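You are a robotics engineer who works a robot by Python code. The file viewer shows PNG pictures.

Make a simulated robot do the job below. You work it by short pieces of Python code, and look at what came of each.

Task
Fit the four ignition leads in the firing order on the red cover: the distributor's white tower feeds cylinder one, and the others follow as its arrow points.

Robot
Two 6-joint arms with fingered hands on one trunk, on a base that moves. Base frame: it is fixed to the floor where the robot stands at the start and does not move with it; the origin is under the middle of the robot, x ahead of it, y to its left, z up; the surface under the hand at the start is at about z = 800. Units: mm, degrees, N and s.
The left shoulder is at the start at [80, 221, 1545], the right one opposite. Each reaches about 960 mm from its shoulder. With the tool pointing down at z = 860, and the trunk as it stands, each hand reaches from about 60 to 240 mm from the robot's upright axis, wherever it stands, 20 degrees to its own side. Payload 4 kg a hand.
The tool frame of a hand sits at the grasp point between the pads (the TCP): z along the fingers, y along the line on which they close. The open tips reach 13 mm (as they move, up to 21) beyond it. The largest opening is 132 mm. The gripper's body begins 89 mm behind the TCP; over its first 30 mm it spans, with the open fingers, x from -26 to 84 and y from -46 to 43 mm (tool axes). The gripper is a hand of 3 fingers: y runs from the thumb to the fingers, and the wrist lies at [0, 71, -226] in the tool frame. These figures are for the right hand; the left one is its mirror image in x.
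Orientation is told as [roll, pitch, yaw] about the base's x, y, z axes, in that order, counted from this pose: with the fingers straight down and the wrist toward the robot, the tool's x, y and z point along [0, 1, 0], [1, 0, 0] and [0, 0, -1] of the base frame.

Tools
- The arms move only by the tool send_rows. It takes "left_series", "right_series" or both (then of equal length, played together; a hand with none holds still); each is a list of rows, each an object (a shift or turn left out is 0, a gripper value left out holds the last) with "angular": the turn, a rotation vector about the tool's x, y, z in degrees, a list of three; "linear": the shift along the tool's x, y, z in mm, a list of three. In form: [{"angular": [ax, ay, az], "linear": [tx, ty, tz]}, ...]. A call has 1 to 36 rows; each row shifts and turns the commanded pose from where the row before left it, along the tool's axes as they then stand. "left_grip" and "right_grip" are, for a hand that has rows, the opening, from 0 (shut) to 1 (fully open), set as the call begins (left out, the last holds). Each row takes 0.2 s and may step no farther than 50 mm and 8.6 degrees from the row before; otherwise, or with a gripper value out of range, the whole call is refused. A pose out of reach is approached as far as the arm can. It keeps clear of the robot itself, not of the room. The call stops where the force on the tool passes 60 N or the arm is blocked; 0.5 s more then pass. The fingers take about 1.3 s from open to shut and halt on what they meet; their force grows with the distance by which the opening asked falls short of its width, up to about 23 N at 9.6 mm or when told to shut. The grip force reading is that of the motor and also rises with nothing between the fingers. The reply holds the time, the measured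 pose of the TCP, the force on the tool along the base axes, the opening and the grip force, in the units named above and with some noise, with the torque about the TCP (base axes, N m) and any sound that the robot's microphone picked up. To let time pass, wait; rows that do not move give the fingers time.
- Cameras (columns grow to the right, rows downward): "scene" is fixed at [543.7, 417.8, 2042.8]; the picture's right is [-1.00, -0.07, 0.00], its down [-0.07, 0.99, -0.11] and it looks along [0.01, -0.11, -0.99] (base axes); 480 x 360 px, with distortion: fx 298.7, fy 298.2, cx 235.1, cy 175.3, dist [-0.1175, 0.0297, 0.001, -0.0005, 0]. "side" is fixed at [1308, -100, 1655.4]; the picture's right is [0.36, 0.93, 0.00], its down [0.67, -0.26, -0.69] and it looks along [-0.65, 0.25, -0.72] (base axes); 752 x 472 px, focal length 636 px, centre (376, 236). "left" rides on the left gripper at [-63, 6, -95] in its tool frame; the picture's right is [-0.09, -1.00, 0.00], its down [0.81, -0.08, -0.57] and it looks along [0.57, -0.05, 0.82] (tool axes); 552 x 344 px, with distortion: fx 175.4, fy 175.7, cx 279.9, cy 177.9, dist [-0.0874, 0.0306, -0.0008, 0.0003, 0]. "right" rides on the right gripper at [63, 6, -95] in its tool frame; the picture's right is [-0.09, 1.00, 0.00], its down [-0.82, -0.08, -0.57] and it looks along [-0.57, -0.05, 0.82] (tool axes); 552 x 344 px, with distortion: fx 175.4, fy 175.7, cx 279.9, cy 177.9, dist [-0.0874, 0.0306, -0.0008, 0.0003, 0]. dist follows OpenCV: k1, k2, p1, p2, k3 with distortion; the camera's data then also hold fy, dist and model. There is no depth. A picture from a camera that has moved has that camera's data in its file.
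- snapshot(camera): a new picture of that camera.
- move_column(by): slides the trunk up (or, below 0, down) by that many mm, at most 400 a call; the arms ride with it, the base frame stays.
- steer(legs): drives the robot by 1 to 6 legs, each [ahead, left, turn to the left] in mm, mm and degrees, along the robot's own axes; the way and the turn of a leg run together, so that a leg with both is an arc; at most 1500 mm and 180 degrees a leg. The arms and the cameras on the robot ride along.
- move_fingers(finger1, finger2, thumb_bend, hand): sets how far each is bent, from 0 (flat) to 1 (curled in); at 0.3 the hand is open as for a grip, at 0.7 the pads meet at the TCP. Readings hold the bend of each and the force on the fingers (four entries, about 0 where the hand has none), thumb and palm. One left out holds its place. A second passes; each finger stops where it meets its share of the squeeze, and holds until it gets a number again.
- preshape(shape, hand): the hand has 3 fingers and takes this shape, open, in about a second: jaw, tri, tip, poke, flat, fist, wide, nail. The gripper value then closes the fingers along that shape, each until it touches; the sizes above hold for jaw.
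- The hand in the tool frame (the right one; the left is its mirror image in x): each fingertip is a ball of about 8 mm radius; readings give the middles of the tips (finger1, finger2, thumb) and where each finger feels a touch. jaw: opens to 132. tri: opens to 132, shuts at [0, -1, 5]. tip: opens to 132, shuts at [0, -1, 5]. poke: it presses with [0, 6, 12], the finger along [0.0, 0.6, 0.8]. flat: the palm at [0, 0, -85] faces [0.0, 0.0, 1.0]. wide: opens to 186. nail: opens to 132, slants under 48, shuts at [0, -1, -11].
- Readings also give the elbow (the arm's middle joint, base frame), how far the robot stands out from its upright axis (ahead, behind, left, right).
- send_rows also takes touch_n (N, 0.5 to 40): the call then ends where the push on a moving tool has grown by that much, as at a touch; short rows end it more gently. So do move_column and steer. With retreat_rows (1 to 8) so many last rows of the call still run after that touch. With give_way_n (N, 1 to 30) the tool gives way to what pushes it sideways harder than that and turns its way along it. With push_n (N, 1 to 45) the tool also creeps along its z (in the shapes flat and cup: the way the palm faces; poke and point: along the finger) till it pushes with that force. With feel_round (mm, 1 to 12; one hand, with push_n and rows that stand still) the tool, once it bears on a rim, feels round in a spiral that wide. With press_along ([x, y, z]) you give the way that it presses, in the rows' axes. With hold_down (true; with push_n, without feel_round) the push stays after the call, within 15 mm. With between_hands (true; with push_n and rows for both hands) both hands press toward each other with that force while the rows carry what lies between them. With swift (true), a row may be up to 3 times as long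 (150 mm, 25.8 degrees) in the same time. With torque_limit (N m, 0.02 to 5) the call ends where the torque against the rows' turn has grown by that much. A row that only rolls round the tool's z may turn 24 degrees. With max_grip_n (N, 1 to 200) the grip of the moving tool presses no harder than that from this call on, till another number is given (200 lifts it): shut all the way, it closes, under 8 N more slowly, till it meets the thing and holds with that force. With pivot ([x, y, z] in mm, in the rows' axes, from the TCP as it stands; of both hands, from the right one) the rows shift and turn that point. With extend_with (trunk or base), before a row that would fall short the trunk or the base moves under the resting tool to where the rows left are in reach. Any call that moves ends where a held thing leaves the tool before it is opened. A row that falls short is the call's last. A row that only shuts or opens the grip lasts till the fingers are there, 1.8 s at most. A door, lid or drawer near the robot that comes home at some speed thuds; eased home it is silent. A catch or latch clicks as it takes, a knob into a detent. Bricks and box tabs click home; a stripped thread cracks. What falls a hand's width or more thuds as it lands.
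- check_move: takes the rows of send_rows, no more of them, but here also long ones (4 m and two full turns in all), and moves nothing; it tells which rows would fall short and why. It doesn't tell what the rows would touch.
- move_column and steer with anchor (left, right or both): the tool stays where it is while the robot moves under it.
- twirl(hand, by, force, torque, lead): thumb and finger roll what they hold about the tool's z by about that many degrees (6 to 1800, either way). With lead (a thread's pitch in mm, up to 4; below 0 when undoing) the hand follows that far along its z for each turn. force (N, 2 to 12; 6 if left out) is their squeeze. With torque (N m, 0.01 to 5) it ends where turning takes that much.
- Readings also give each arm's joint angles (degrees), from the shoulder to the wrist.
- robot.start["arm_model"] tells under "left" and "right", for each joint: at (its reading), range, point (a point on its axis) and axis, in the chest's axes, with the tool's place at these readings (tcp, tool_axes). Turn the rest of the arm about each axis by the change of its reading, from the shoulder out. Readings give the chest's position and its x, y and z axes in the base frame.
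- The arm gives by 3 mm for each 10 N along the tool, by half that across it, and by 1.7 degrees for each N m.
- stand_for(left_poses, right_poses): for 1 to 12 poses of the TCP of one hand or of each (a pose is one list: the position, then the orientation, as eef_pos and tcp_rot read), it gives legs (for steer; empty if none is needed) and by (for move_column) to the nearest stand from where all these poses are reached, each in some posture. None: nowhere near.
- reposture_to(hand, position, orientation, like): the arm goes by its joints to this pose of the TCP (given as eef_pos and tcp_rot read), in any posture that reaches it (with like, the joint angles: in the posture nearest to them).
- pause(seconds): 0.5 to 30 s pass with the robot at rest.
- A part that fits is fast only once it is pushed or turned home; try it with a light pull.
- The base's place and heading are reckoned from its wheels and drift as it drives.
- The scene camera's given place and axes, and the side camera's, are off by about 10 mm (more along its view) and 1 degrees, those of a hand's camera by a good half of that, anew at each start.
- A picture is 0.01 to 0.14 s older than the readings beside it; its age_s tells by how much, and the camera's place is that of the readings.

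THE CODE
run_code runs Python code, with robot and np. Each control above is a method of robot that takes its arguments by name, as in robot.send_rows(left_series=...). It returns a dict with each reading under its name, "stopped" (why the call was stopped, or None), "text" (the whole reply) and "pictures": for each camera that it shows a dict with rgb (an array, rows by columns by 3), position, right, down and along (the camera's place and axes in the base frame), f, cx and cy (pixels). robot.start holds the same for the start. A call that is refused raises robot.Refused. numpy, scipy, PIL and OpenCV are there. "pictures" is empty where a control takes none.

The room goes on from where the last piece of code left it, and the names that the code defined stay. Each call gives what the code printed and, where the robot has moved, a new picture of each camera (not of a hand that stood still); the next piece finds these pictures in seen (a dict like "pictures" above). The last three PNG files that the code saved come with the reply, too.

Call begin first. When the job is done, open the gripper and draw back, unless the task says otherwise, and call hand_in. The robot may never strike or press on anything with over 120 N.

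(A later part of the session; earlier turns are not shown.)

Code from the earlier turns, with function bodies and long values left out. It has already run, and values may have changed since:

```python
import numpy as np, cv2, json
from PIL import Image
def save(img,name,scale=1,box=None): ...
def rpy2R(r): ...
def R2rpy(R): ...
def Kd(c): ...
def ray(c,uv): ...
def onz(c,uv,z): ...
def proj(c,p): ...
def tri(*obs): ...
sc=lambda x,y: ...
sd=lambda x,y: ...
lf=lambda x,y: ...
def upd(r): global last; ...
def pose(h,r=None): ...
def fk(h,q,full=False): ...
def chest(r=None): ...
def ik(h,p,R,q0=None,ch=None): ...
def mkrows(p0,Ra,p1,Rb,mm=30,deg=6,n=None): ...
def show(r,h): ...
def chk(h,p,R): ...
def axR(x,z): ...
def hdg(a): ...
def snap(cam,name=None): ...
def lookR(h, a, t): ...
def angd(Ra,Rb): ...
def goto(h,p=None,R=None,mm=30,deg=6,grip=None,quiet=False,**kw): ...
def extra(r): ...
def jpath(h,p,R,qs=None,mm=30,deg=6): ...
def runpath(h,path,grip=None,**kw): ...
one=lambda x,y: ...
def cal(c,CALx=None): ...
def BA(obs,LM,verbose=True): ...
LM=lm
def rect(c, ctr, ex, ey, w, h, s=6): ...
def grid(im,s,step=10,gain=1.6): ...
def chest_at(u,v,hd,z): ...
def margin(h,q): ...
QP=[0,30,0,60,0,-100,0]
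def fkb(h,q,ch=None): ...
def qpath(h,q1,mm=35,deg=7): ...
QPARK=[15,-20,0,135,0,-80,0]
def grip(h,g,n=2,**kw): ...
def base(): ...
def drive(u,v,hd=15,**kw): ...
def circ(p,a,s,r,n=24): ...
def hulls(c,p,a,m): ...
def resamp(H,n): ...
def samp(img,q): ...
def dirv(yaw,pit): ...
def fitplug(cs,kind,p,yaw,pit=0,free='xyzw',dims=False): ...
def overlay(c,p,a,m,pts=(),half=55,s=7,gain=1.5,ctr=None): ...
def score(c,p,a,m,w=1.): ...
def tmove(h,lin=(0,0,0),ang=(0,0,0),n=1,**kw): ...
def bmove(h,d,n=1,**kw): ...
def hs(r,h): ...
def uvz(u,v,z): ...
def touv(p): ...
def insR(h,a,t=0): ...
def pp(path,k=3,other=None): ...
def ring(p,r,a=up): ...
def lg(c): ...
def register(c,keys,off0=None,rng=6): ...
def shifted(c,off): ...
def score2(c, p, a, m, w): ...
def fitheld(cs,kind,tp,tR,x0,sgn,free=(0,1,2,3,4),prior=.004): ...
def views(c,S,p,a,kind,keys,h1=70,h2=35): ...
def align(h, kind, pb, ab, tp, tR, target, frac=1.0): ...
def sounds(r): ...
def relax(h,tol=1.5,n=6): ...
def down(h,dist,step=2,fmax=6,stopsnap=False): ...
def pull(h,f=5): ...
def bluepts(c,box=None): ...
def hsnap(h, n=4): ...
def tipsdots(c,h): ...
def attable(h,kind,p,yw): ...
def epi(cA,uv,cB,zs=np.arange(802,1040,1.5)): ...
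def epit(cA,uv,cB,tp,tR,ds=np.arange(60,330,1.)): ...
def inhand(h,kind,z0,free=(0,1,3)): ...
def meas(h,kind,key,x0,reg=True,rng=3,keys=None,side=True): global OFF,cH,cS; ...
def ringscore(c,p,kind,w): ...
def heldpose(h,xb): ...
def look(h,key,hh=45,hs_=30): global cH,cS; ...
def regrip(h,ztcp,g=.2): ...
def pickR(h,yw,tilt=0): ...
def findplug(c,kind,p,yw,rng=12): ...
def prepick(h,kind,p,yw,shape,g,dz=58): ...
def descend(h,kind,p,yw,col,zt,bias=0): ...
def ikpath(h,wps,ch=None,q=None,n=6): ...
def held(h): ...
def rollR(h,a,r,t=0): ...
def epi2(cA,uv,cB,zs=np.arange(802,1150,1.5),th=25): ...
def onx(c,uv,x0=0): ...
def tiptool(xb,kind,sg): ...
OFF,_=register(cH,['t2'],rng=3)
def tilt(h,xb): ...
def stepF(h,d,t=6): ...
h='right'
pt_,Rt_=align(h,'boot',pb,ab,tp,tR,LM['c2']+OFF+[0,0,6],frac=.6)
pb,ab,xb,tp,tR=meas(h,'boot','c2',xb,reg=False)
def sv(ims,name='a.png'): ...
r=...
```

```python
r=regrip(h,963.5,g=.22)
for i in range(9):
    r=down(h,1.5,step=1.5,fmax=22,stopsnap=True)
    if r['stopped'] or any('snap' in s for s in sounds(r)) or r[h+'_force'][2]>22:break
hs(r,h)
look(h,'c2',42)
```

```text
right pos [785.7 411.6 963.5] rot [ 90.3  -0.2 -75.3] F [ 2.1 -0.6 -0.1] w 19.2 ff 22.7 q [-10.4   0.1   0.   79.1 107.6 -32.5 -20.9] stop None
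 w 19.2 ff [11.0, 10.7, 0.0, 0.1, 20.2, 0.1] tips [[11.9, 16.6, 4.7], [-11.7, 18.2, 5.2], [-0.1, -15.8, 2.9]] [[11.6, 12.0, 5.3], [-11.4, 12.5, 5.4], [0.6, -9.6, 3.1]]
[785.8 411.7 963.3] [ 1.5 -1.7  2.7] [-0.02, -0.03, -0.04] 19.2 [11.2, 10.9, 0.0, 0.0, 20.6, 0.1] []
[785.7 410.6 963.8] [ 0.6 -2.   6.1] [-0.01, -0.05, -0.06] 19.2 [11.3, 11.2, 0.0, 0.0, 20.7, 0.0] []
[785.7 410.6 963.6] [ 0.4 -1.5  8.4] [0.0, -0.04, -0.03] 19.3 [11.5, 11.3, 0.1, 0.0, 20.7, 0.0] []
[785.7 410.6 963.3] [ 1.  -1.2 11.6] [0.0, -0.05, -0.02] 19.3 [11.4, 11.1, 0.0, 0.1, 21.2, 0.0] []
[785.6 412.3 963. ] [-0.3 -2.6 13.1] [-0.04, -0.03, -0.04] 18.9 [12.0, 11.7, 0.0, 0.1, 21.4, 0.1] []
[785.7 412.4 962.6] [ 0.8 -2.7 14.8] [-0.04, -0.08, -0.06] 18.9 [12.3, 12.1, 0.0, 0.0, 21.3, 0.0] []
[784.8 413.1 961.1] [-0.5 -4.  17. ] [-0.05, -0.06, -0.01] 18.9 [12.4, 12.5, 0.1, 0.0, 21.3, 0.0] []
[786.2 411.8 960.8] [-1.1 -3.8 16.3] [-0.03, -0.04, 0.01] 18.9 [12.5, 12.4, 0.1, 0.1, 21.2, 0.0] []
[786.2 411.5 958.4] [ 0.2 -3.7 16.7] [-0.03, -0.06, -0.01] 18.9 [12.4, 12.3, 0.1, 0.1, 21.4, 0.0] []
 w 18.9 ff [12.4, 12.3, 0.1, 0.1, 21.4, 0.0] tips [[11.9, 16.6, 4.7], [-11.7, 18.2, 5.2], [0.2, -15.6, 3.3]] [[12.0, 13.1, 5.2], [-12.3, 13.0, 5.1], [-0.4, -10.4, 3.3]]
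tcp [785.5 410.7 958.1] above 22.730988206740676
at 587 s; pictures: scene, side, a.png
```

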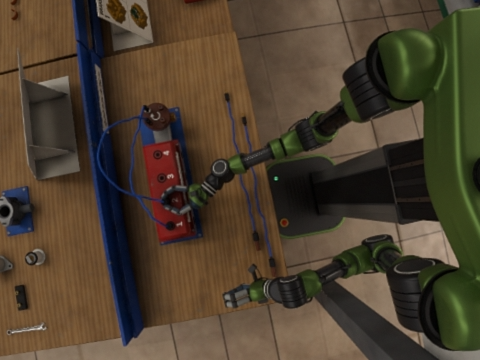

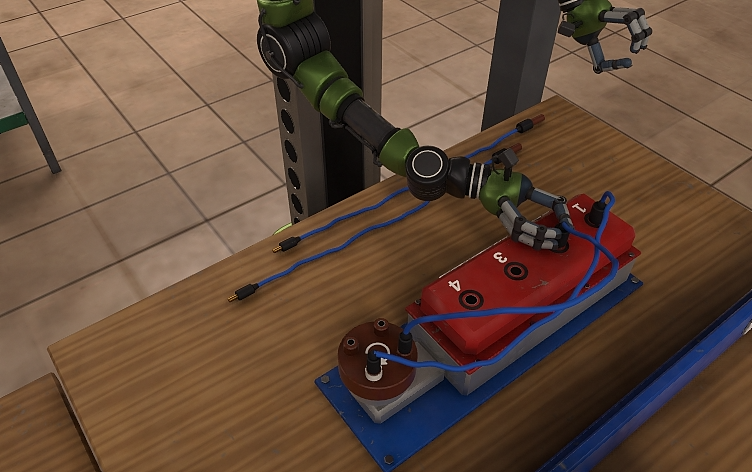

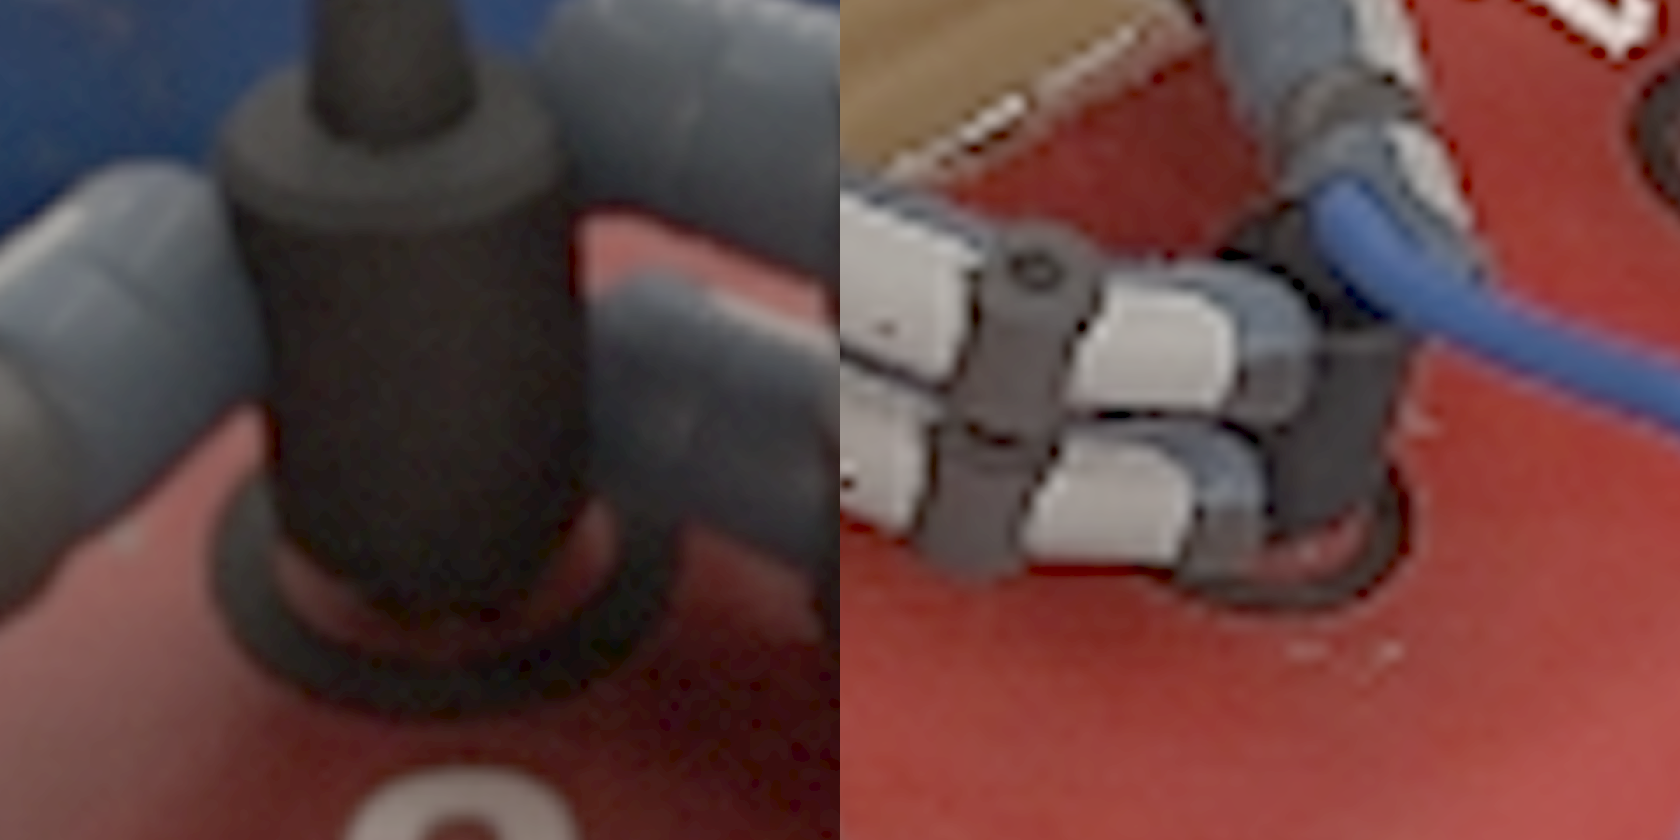

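```python
r=bmove(h,[0,-.7,0])
for i in range(6):
    r=down(h,1,step=1,fmax=22,stopsnap=True);print(r.get(h+'_touch'))
    if r['stopped'] or any('snap' in s for s in sounds(r)) or r[h+'_force'][2]>21:break
hs(r,h)
look(h,'c2',42)
```

```text
[786.  411.  955.9] [-0.5 -1.9 14.5] [-0.04, -0.04, -0.03] 18.9 [11.9, 12.4, 0.0, 0.0, 21.9, 0.0] ['heard: snap']
[[10.8, 11.4, 4.6], [-11.6, 12.8, 5.5], [-0.3, -10.2, 2.8]]
 w 18.9 ff [11.9, 12.4, 0.0, 0.0, 21.9, 0.0] tips [[11.9, 16.6, 4.7], [-11.7, 18.2, 5.2], [-0.3, -16.1, 3.4]] [[10.8, 11.4, 4.6], [-11.6, 12.8, 5.5], [-0.3, -10.2, 2.8]]
tcp [785.3 410.3 955.3] above 19.97048258492009
at 588 s; pictures: scene, side, a.png
```

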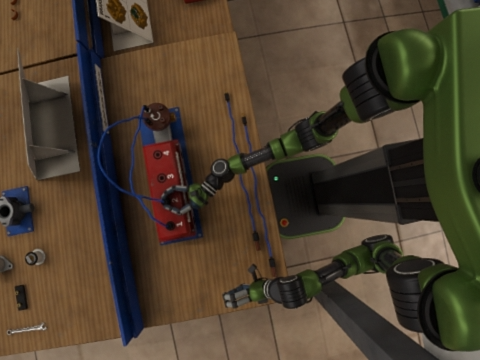

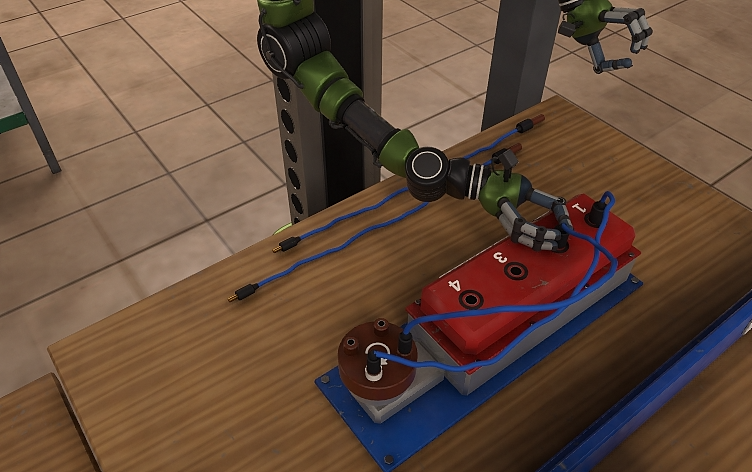

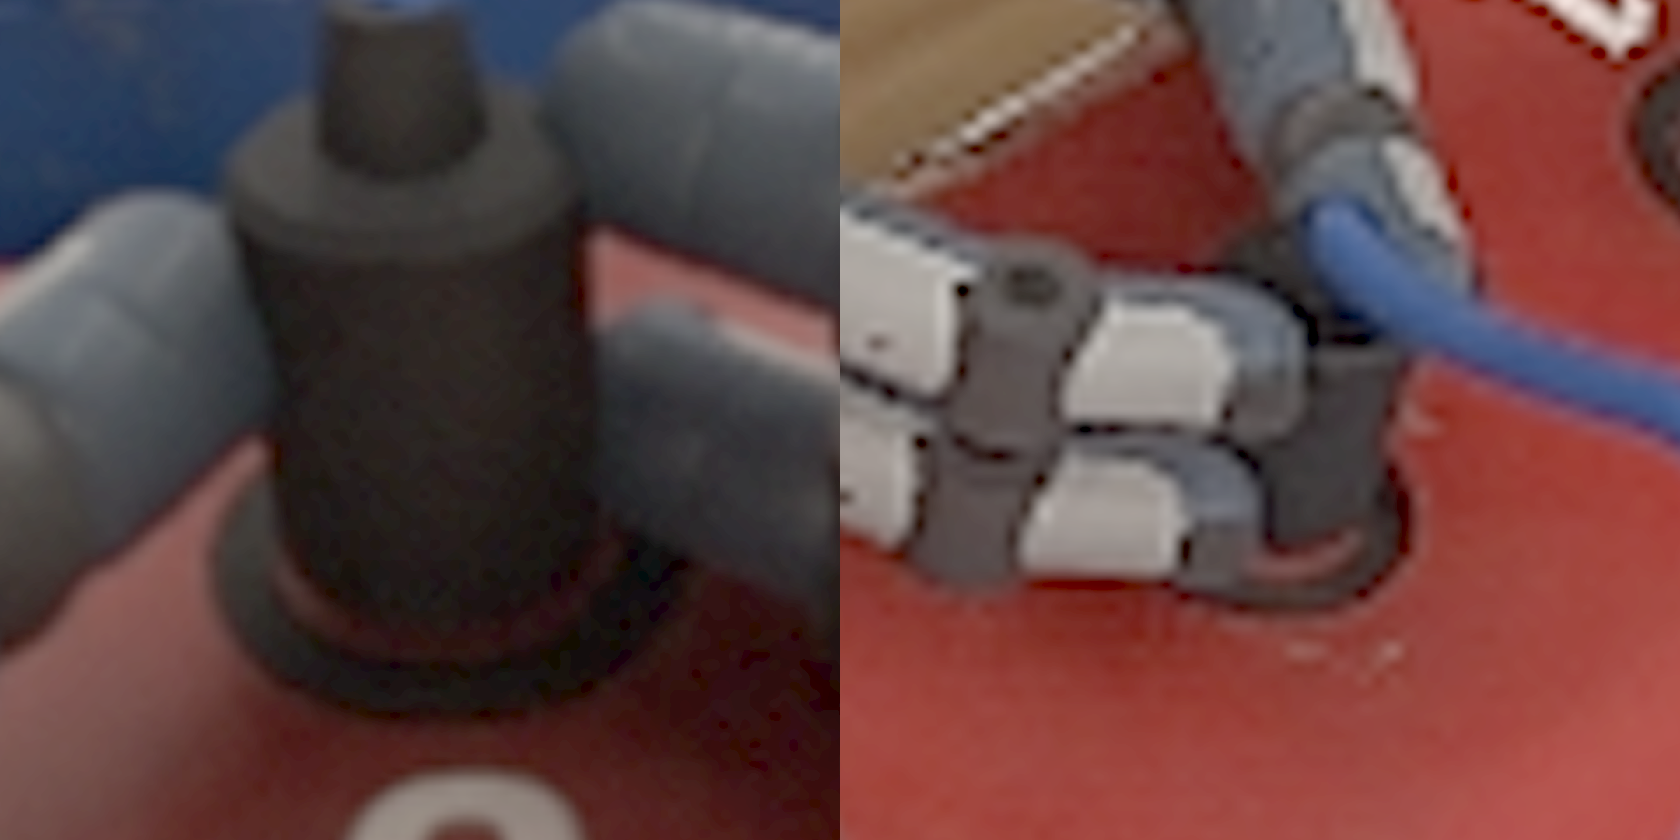

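```python
r=down(h,3,step=1,fmax=20)
r=relax(h);r=pull(h,5);r=relax(h)
r=grip(h,.3,4)
r=bmove(h,[0,0,8],n=2)
r=tmove(h,[0,0,-45],n=5,touch_n=5);show(r,h)
r=bmove(h,[0,0,40],n=3)
look(h,'c2',60,40)
```

```text
[785.9 410.7 955.4] [-0.3 -2.  15.8] [-0.12, 0.04, 0.02] 17.9 [10.8, 13.8, 0.1, 0.0, 20.7, 0.0] []
[786.4 411.3 954.7] [-1.1 -2.8 17.1] [-0.18, 0.06, 0.01] 17.7 [11.3, 14.7, 0.0, 0.1, 20.6, 0.0] []
[786.4 411.4 954.5] [-0.3 -2.7 18.7] [-0.2, 0.1, 0.0] 18.1 [12.0, 15.7, 0.0, 0.0, 21.4, 0.0] []
pull [785.9 411.9 956.8] [ 0.7 -1.6 -1.9] ['left_mean force: [-0.1, -0.08, 0.11]', 'right_mean force: [-0.16, -0.8, -1.11]']
pull [786.1 411.9 957.1] [-0.6 -0.5 -7.4] ['left_mean force: [0.07, 0.34, -0.12]', 'right_mean force: [-0.82, -0.69, -6.05]']
right pos [742.4 400.3 964.2] rot [ 90.2  -0.1 -75.1] F [-0.5 -0.2  0.8] w 38.2 ff 0.0 q [-11.7  -6.4   0.   85.9 107.9 -31.4 -21. ] stop None
tcp [ 742.8  398.5 1001.1] above 65.71940043998836
at 606 s; pictures: scene, right, side, a.png
```

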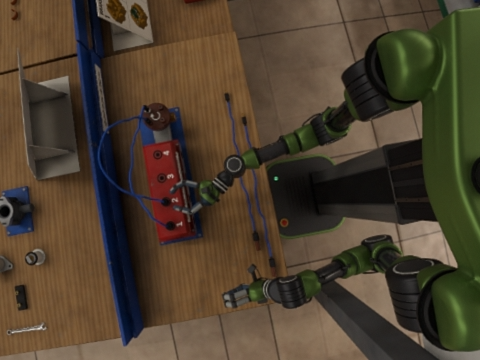

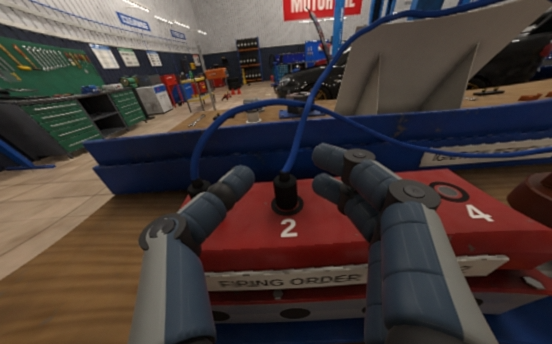

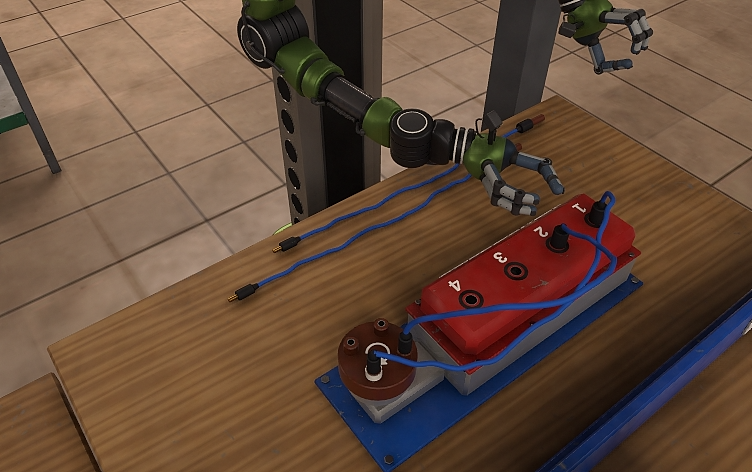

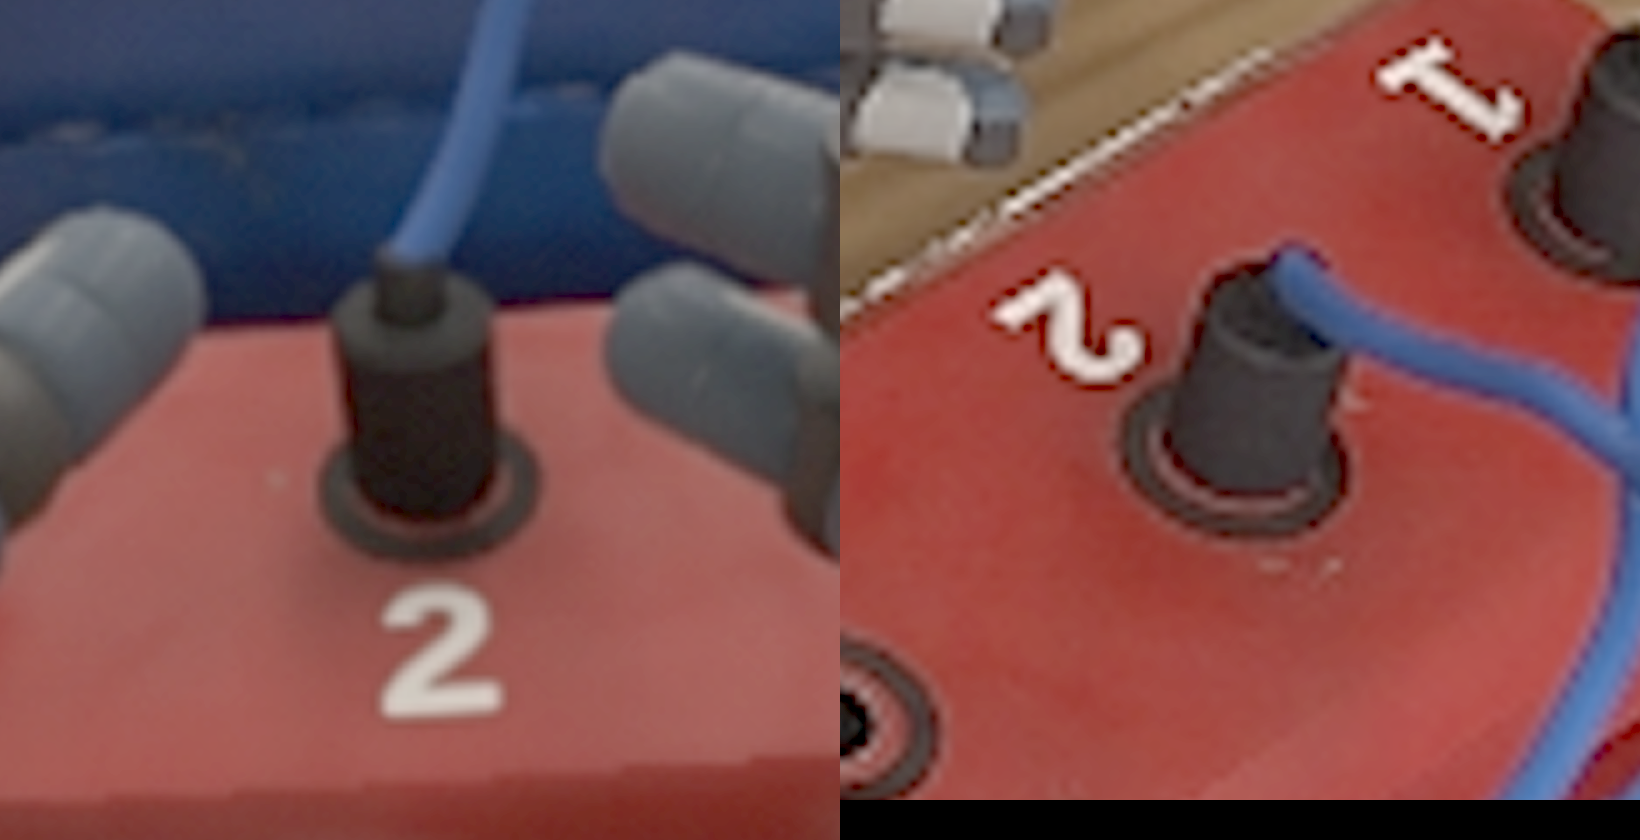

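```python
r=goto(h,uvz(740,170,1080),insR(h,15,0),mm=25)
r=upd(robot.move_column(by=130))
path=qpath(h,QPARK);pp(path,4)
r=runpath(h,path)
cS=cal(snap('side'))
pC,ywC,pt,m,s=findplug(cS,'pin',np.array([593,-45,808.5]),-75);print(pC,touv(pC),ywC,s)
pD0=onz(cS,(288,244),808.5)
pD,ywD,pt,m2,s=findplug(cS,'pin',pD0,-75);print(pD,touv(pD),ywD,s)
sv([overlay(cS,pC,dirv(ywC,0),m,half=30,s=12),overlay(cS,pD,dirv(ywD,0),m,half=30,s=12)])
for bu in (110,150,190):
  for bv in (0,60,120):
    ch=chest_at(bu,bv,14,1570);q,e=ik(h,[pC[0],pC[1],798],pickR(h,ywC),QP,ch);q2,e2=ik(h,[pC[0],pC[1],860],pickR(h,ywC,6),QP,ch)
    ch=chest_at(bu,bv,14,1440);q3,e3=ik(h,LM['t4']+[0,0,20],insR(h,-20,0),[20,10,0,70,90,-30,0],ch)
    print(bu,bv,q,round(margin(h,q)),round(margin(h,q2)),round(e+e2,1),'|',q3,round(e3,1),round(margin(h,q3)))
```

```text
right pos [ 669.4  357.7 1081.8] rot [ 90.2  -0.1 -75. ] F [ 1.   0.2 -0.6] w 38.2 ff 0.1 q [ -9.7 -21.6   0.  118.6  78.8 -32.3  12.9] stop None
  uvz [ 739.5  172.3 1209.9] x [ -0.4   0.1 100. ] z [96.6 25.9  0.4] 
  uvz [ 739.7  148.7 1223.5] x [-19.7  40.6  89.2] z [94.7 31.3  6.7] 
  uvz [ 735.8   95.4 1211.1] x [-22.9  76.1  60.7] z [95.4 29.8 -1.3] 
  uvz [ 714.4    6.3 1194.2] x [-9.9 96.9 22.6] z [ 97.6  13.9 -16.9] 
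  uvz [ 686.9  -55.9 1190.8] x [  2.5 100.    0.1] z [ 96.6  -2.4 -25.6] 
right pos [ 679.3  122.4 1193.2] rot [  1.3 -75.2  -2.8] F [-0.2 -0.3  0.4] w 38.2 ff 0.0 q [ 15.6 -20.4   0.  136.    0.6 -80.3  -0.3] stop None
[592.9 -46.1 808.5] [ 560.8 -198.   808.5] -72.5811471223972 0.6256545793978134
[513.8  51.6 808.5] [509.7 -83.2 808.5] -73.85089401870015 0.6362178815741291
110 0 [ -4.4  21.1   0.   37.2   0.6 -98.5   0.9] 17 4 0.0 | [-24.6  14.1   0.   60.8  52.5  23.6  40. ] 0.0 47
110 60 [  3.3  21.2   0.   37.   -4.4 -98.2  -5.8] 17 4 0.0 | [-17.2  10.3   0.   65.9  40.   17.5  51.3] 0.0 52
110 120 [ 11.   23.8   0.   32.7  -9.3 -95.7 -12. ] 19 6 0.0 | [ -6.4   6.7   0.   71.9 164.  -10.6 -74.1] 19.8 0
150 0 [  -4.8   11.8    0.    51.3    0.9 -103.3    1.3] 12 2 0.0 | [-26.8   7.6   0.   69.5  59.9  24.2  32.5] 0.0 55
150 60 [   3.8   11.9    0.    51.1   -4.8 -103.    -6.6] 12 3 0.0 | [-18.8   3.8   0.   74.1  47.8  17.4  43.5] 0.0 60
150 120 [  12.1   13.8    0.    48.4  -10.2 -101.2  -14. ] 14 4 0.0 | [ -6.8   0.3   0.   79.4 164.   -9.4 -74.1] 20.5 0
190 0 [  -5.2    4.4    0.    61.     1.2 -105.6    1.7] 9 2 0.0 | [-29.4   1.7   0.   76.6  65.4  25.9  27.1] 0.0 63
190 60 [   4.3    4.5    0.    60.9   -5.2 -105.3   -7.3] 10 2 0.0 | [-20.8  -2.2   0.   80.9  54.   18.4  37.4] 0.0 64
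190 120 [  13.5    6.3    0.    58.6  -11.2 -103.6  -15.8] 11 4 0.0 | [ -7.1  -5.9   0.   86.  164.   -9.  -74.1] 22.0 0
at 613 s; pictures: scene, right, left, side, a.png
```

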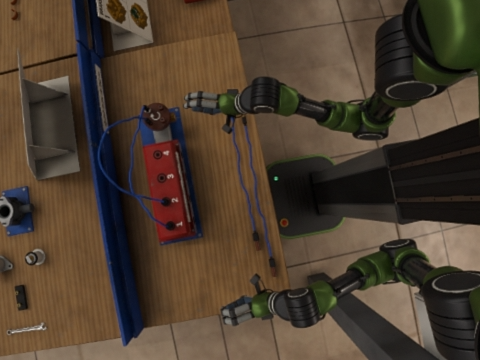

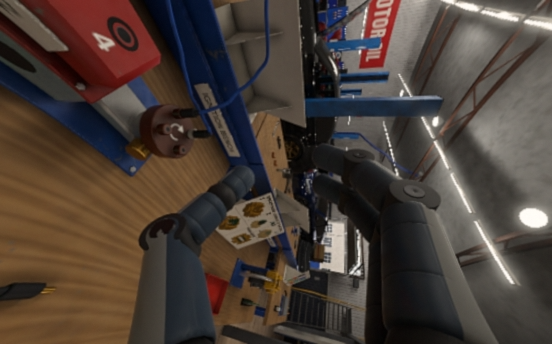

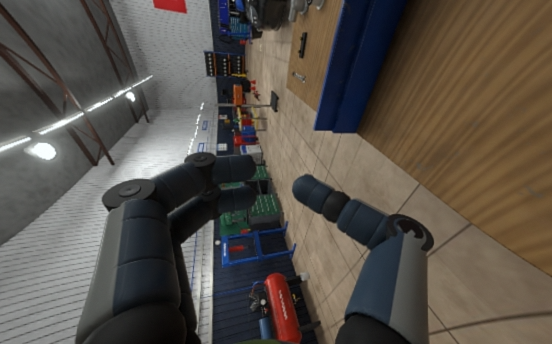

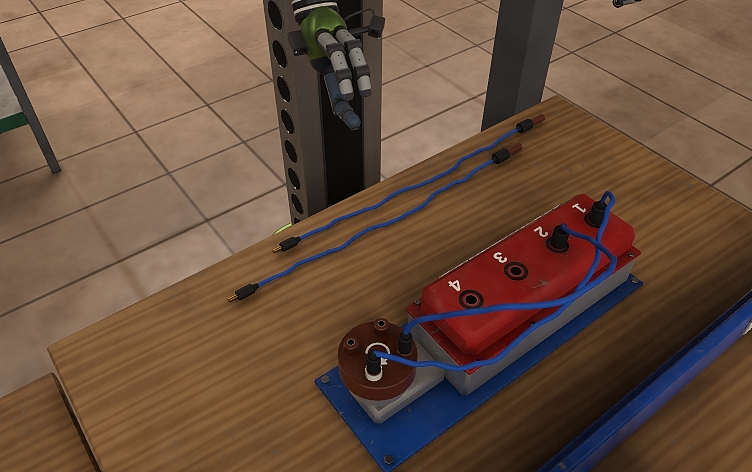

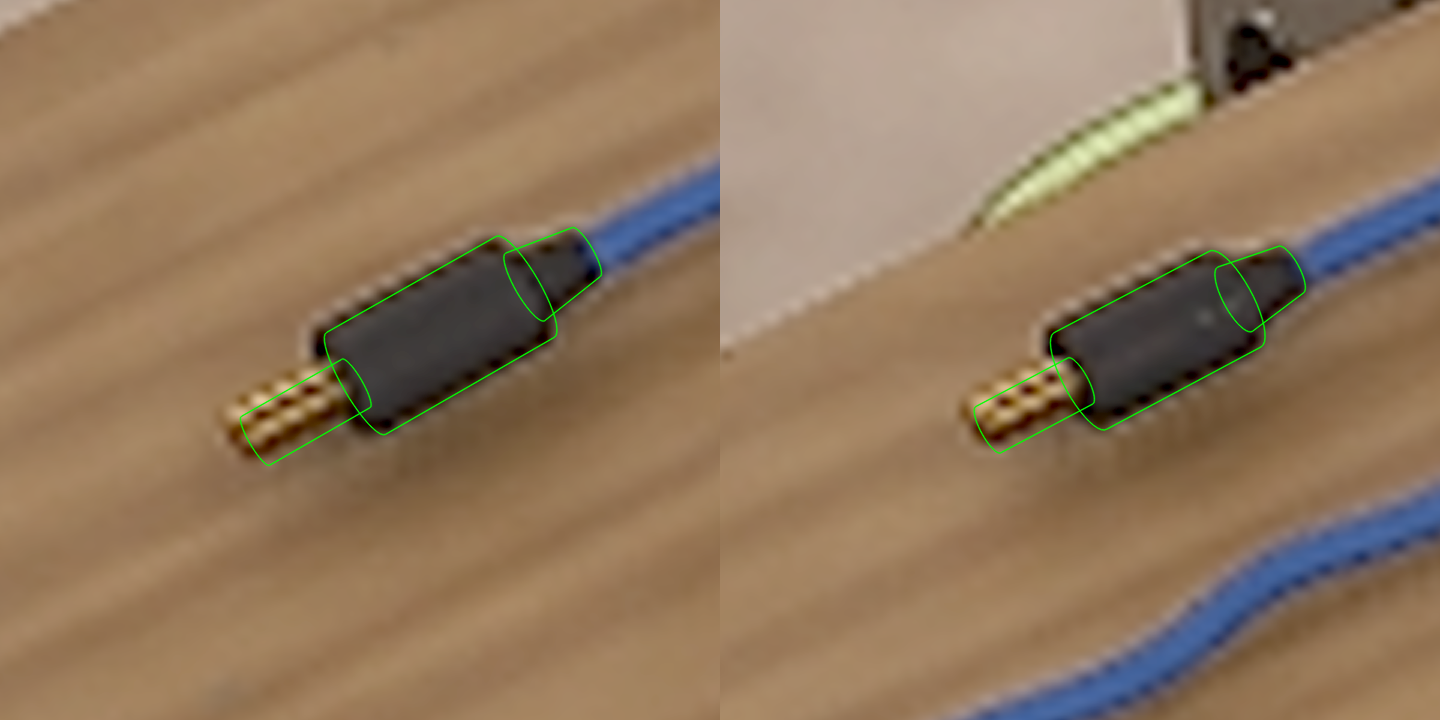

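```python
r=drive(150,30)
r=upd(robot.move_column(by=float(1585-chest()[0][2])))
print(chest()[0])
q,e=ik(h,[pC[0],pC[1],795],pickR(h,ywC),QP);print(q,e,margin(h,q))
q,e=ik(h,pC+[0,0,45],pickR(h,ywC,6),QP);print(q,e,margin(h,q))
p,yw=prepick(h,'pin',pC+OFF,ywC,'nail',.22,dz=45)
```

```text
base [135.4  65.5  13.5] uv 148 28 None []
[ 136.5   67.5 1582.7]
[ -1.4  16.6   0.   41.   -1.7 -97.8  -2.2] 7.845012886228976e-14 17.227262886725796
[  -1.3    4.8    0.    69.6   -1.7 -108.6   -2.8] 1.9636948809952728e-13 6.434255427544329
[ 0.  -6.  17.4] [  -0.9    4.2    0.    70.3   -1.9 -108.6   -3.2] 5.3404434017066137e-11
  uvz [ 633.6 -317.2 1207.3] x [  2.7 100.    0.3] z [ 96.7  -2.5 -25.5] 
  uvz [ 645.3 -303.9 1139.7] x [ -1.6 100.   -0.4] z [ 91.2   1.3 -40.9] 
  uvz [ 648.9 -286.3 1070. ] x [-6.5 99.8 -0.9] z [ 82.3   4.8 -56.7] 
  uvz [ 642.2 -265.3 1001.5] x [-12.   99.3  -1.2] z [ 69.1   7.5 -71.9] 
  uvz [ 622.8 -241.4  936.8] x [-18.2  98.3  -1.2] z [ 51.2   8.4 -85.5] 
  uvz [ 587.4 -216.   880. ] x [-25.2  96.8  -0.6] z [ 27.4   6.5 -95.9] 
  uvz [ 556.7 -200.8  852.9] x [-29.9  95.4   0. ] z [ 10.    3.1 -99.5] 
right pos [590.7 -51.1 851.9] rot [ 0.2 -6.  17.2] F [ 0.  -0.4 -0.2] w 28.5 ff 0.2 q [  -0.5    3.4    0.    71.6   -1.8 -108.8   -3.4] stop None
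found [596.  -51.9 808.5] [ 562.3 -204.4  808.5] -73.00520505214763 0.5254057647155862
at 622 s; pictures: scene, right, left, side, a.png
```

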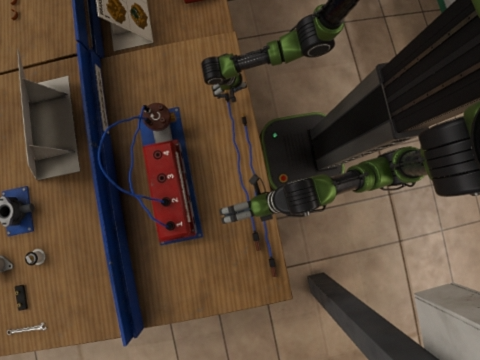

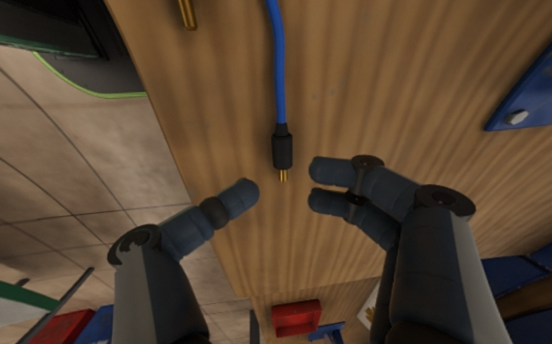

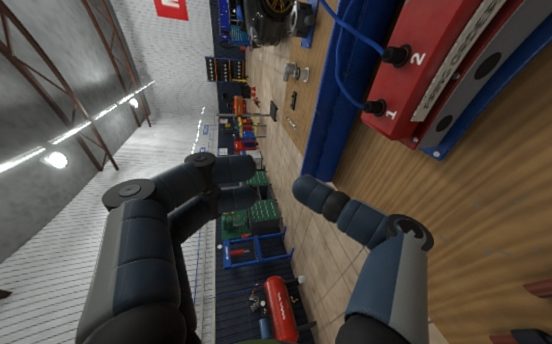

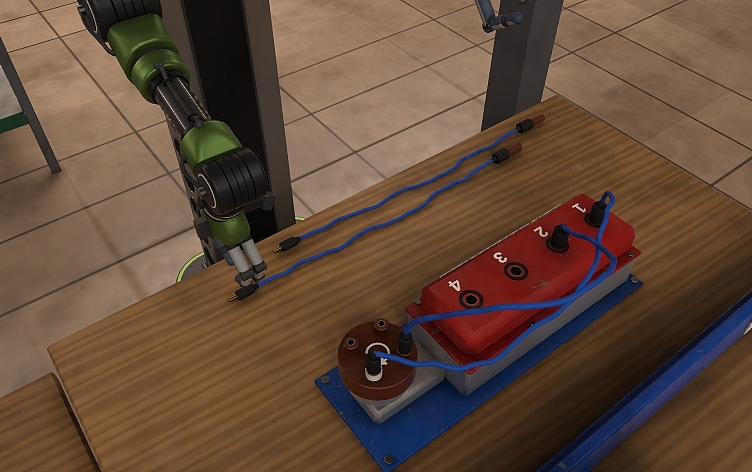

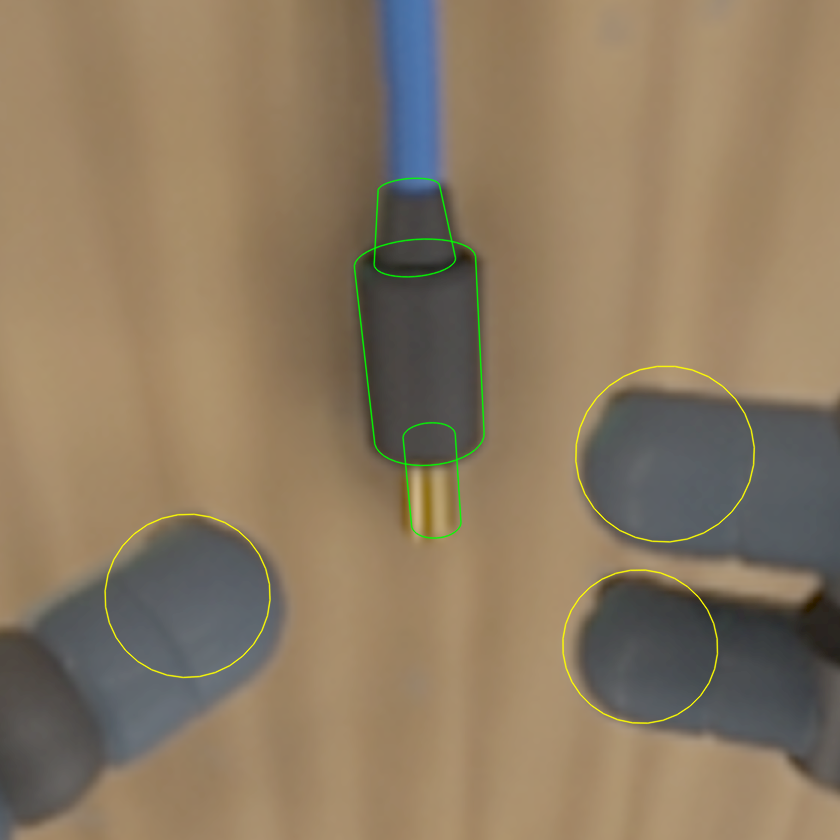

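```python
p4,yw4=descend(h,'pin',p,yw-1,0,798)
```

```text
right pos [597.3 -51.9 821.1] rot [-0.3  0.1 16.3] F [-0.2  0.1  0. ] w 28.5 ff 0.0 q [  -0.3   12.1    0.    53.4   -1.9 -105.5   -2.3] stop None
[595.6 -51.3 808.5] -73.70219297396659 0.5022313909650171
right pos [595.  -51.4 806.9] rot [-0.3  0.1 16.3] F [ 0.1  0.3 -0.2] w 28.5 ff 0.0 q [  -0.5   14.     0.    47.4   -1.7 -101.3   -2. ] stop None
right pos [596.  -51.3 797.7] rot [ 0.3  0.1 16.2] F [0.3 0.  1.4] w 28.2 ff 0.1 q [ -0.3  15.3   0.   43.7  -1.5 -99.   -2.4] stop stopped in row 9 (right hand): the force on the tool changed by as much as was asked; the commanded pose now lies on the row's line, as far along as the tool got
 w 28.2 ff [0.0, 0.0, 0.0, 0.0, 1.0, 0.1] tips [[11.8, 23.1, -10.5], [-12.1, 22.0, -9.9], [0.4, -22.9, -11.8]] [None, None, [-2.1, -22.3, -1.0]]
plug [596.4 -51.7 808.5] -73.65206952927997 in tool [ -0.8   0.8 -10.1] [-100.     0.2   -0.5] tcp [595.4 -51.1 798.4]
at 627 s; pictures: scene, right, side, a.png
```

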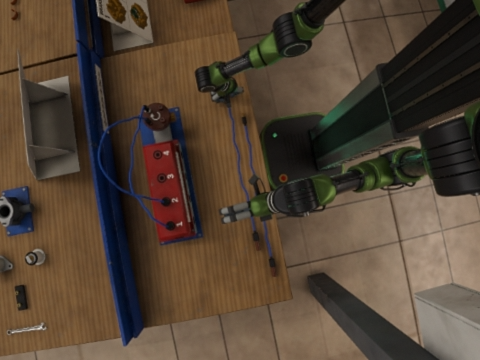

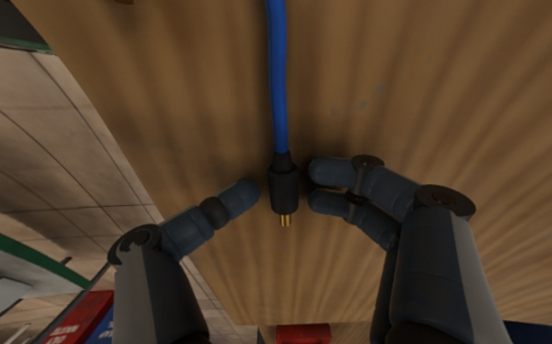

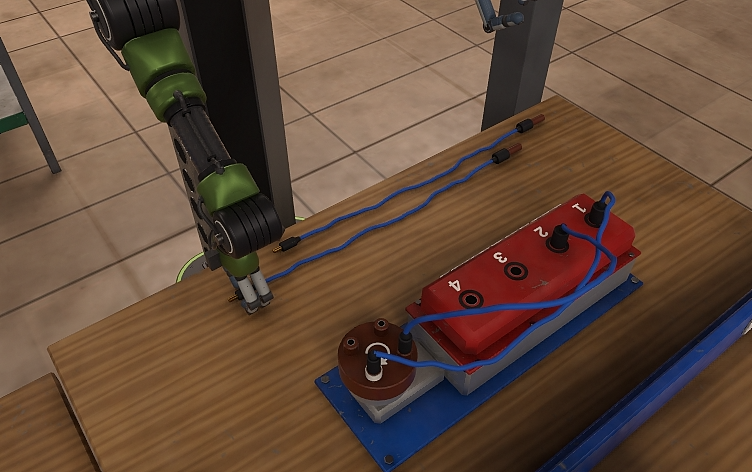

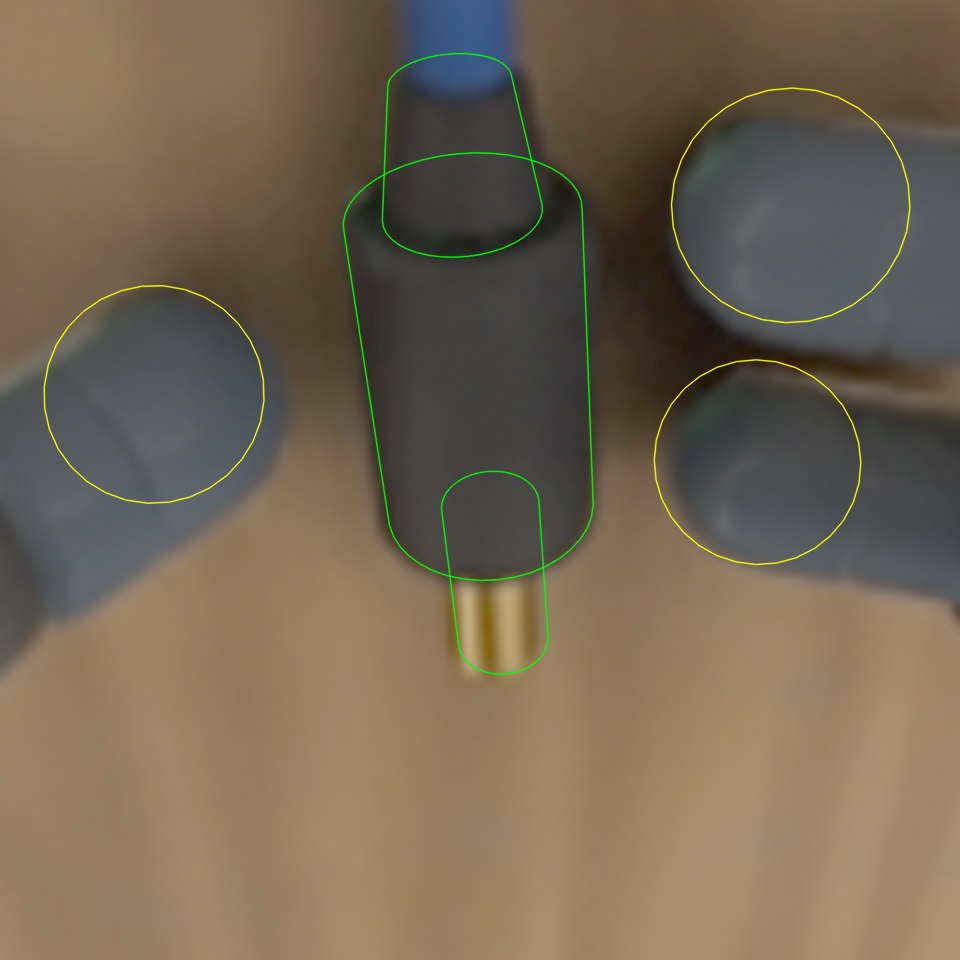

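```python
r=tmove(h,[-.7,.3,0])
r=grip(h,0,6,max_grip_n=5,push_n=3);show(r,h);hs(r,h)
r=grip(h,0,3,max_grip_n=12);show(r,h);hs(r,h)
if held(h):
    r=bmove(h,[0,0,24],n=4);show(r,h);hs(r,h)
sv([inhand(h,'pin',-11,free=(0,1,3))])
```

```text
right pos [594.3 -50.9 798. ] rot [ 0.2  0.  16.2] F [-0.5  0.4  3.1] w 14.6 ff 4.9 q [ -0.1  15.7   0.   42.9  -1.6 -98.5  -2.5] stop None
 w 14.6 ff [3.0, 3.0, 0.0, 0.1, 6.1, 0.0] tips [[11.1, 15.7, -10.9], [-11.8, 15.1, -11.0], [0.0, -14.8, -12.3]] [[12.2, 9.6, -9.8], [-10.9, 9.2, -9.9], [0.0, -9.1, -11.3]]
right pos [594.3 -50.8 797.9] rot [ 0.3  0.  16.2] F [1.3 0.6 2.7] w 14.3 ff 12.6 q [ -0.1  15.6   0.   42.9  -1.6 -98.5  -2.5] stop None
 w 14.3 ff [5.3, 5.4, 0.0, 0.0, 10.3, 0.1] tips [[11.9, 14.6, -10.6], [-11.8, 15.1, -11.0], [0.0, -14.8, -12.3]] [[12.1, 9.3, -9.9], [-10.7, 9.0, -9.5], [0.0, -8.9, -12.7]]
right pos [595.  -52.1 821.3] rot [ 0.2  0.  16.2] F [ 0.5  0.6 -0.1] w 13.8 ff 12.2 q [  -0.1   12.2    0.    52.5   -1.7 -104.7   -2.7] stop None
 w 13.8 ff [4.6, 4.9, 0.0, 0.1, 9.9, 0.0] tips [[11.9, 14.6, -10.6], [-12.7, 14.0, -11.3], [0.0, -14.8, -12.3]] [[11.7, 8.6, -10.1], [-11.2, 9.2, -9.6], [-0.8, -8.6, -11.0]]
inhand [  0.2   0.8 -11.    0.3   0. ] w 13.8 [4.6, 4.9, 0.0, 0.1, 9.9, 0.0] [[11.9, 14.6, -10.6], [-12.7, 14.0, -11.3], [0.0, -14.8, -12.3]] [[11.7, 8.6, -10.1], [-11.2, 9.2, -9.6], [-0.8, -8.6, -11.0]]
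at 633 s; pictures: scene, right, side, a.png
```

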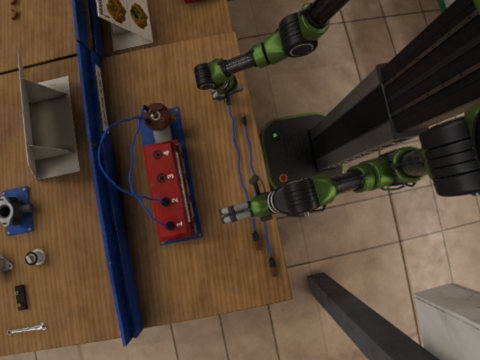

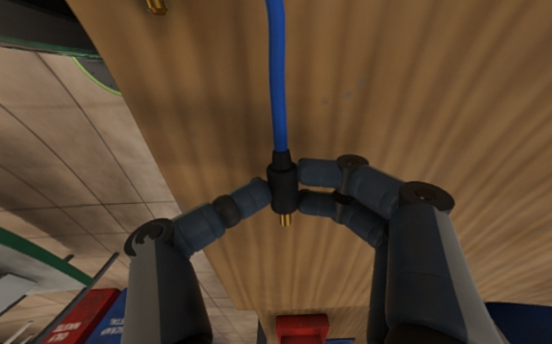

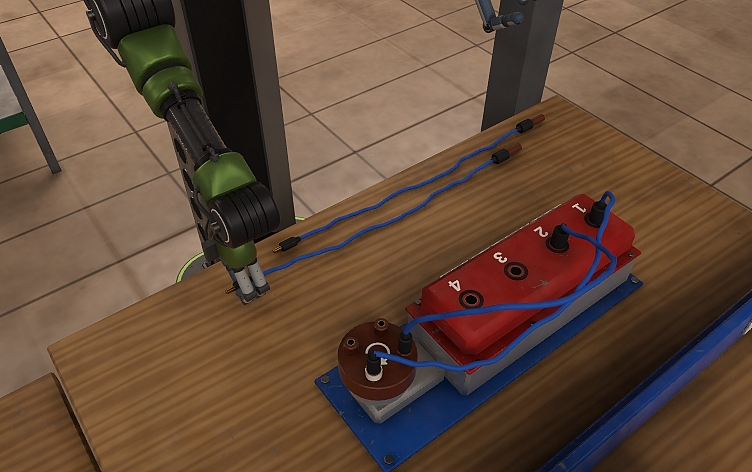

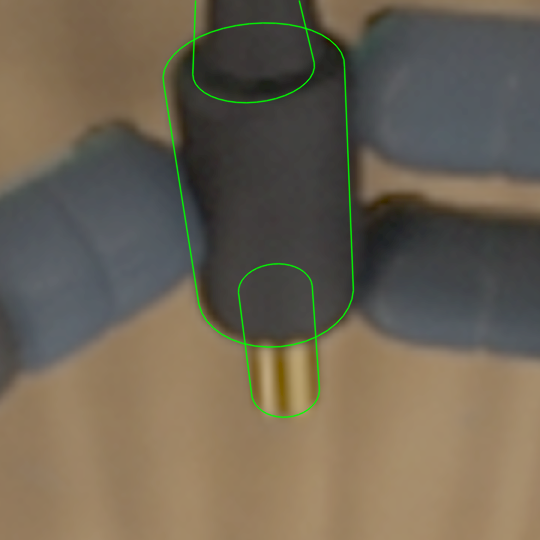

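```python
W=[pose(h),(uvz(585,-190,875),rpy2R([0,-22,16])),(uvz(650,-165,990),rpy2R([0,-55,15]))]
ikpath(h,W)
ims=[]
for p_,R_ in W[1:]:
    r=goto(h,p_,R_,mm=10,deg=3);hs(r,h);ims.append(inhand(h,'pin',-11))
    if r['miss'] or not held(h) or np.linalg.norm(r[h+'_force'])>4:break
sv(ims)
```

```text
[ 585. -190.  875.] [ -2.   -3.2   0.   82.9  -0.2 -97.8  -0.6] margin 10 err 0.0 dq 6
[ 650. -165.  990.] [ -7.2 -14.1   0.  104.5  -1.5 -75.7   5.8] margin 20 err 0.0 dq 5
right pos [615.6 -30.9 876.1] rot [  0.  -21.9  15.9] F [-0.6 -0.4 -1.1] w 13.8 ff 12.1 q [ -2.1  -3.7   0.   83.8  -0.2 -98.   -0.5] stop None
 w 13.8 ff [4.3, 5.1, 0.1, 0.0, 9.8, 0.1] tips [[11.9, 14.6, -10.6], [-12.7, 14.0, -11.3], [0.0, -14.8, -12.3]] [[12.2, 9.1, -9.0], [-11.5, 8.9, -10.1], [-0.2, -9.3, -10.6]]
inhand [  0.2   0.8 -11.   -1.    0. ] w 13.8 [4.3, 5.1, 0.1, 0.0, 9.8, 0.1] [[11.9, 14.6, -10.6], [-12.7, 14.0, -11.3], [0.0, -14.8, -12.3]] [[12.2, 9.1, -9.0], [-11.5, 8.9, -10.1], [-0.2, -9.3, -10.6]]
right pos [670.2   8.3 988.9] rot [  0.3 -55.1  14.4] F [-0.2  0.4  0.4] w 13.2 ff 11.9 q [ -7.2 -14.7   0.  105.   -1.3 -75.1   6. ] stop None
 w 13.2 ff [3.8, 5.0, 0.1, 0.0, 8.3, 0.0] tips [[12.7, 12.8, -10.9], [-12.7, 14.0, -11.3], [0.0, -14.8, -12.3]] [[12.5, 6.8, -7.2], [-12.4, 9.2, -10.6], [-0.1, -9.1, -9.2]]
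inhand [  1.7   0.3 -11.    1.2   0. ] w 13.2 [3.8, 5.0, 0.1, 0.0, 8.3, 0.0] [[12.7, 12.8, -10.9], [-12.7, 14.0, -11.3], [0.0, -14.8, -12.3]] [[12.5, 6.8, -7.2], [-12.4, 9.2, -10.6], [-0.1, -9.1, -9.2]]
at 639 s; pictures: scene, right, side, a.png
```

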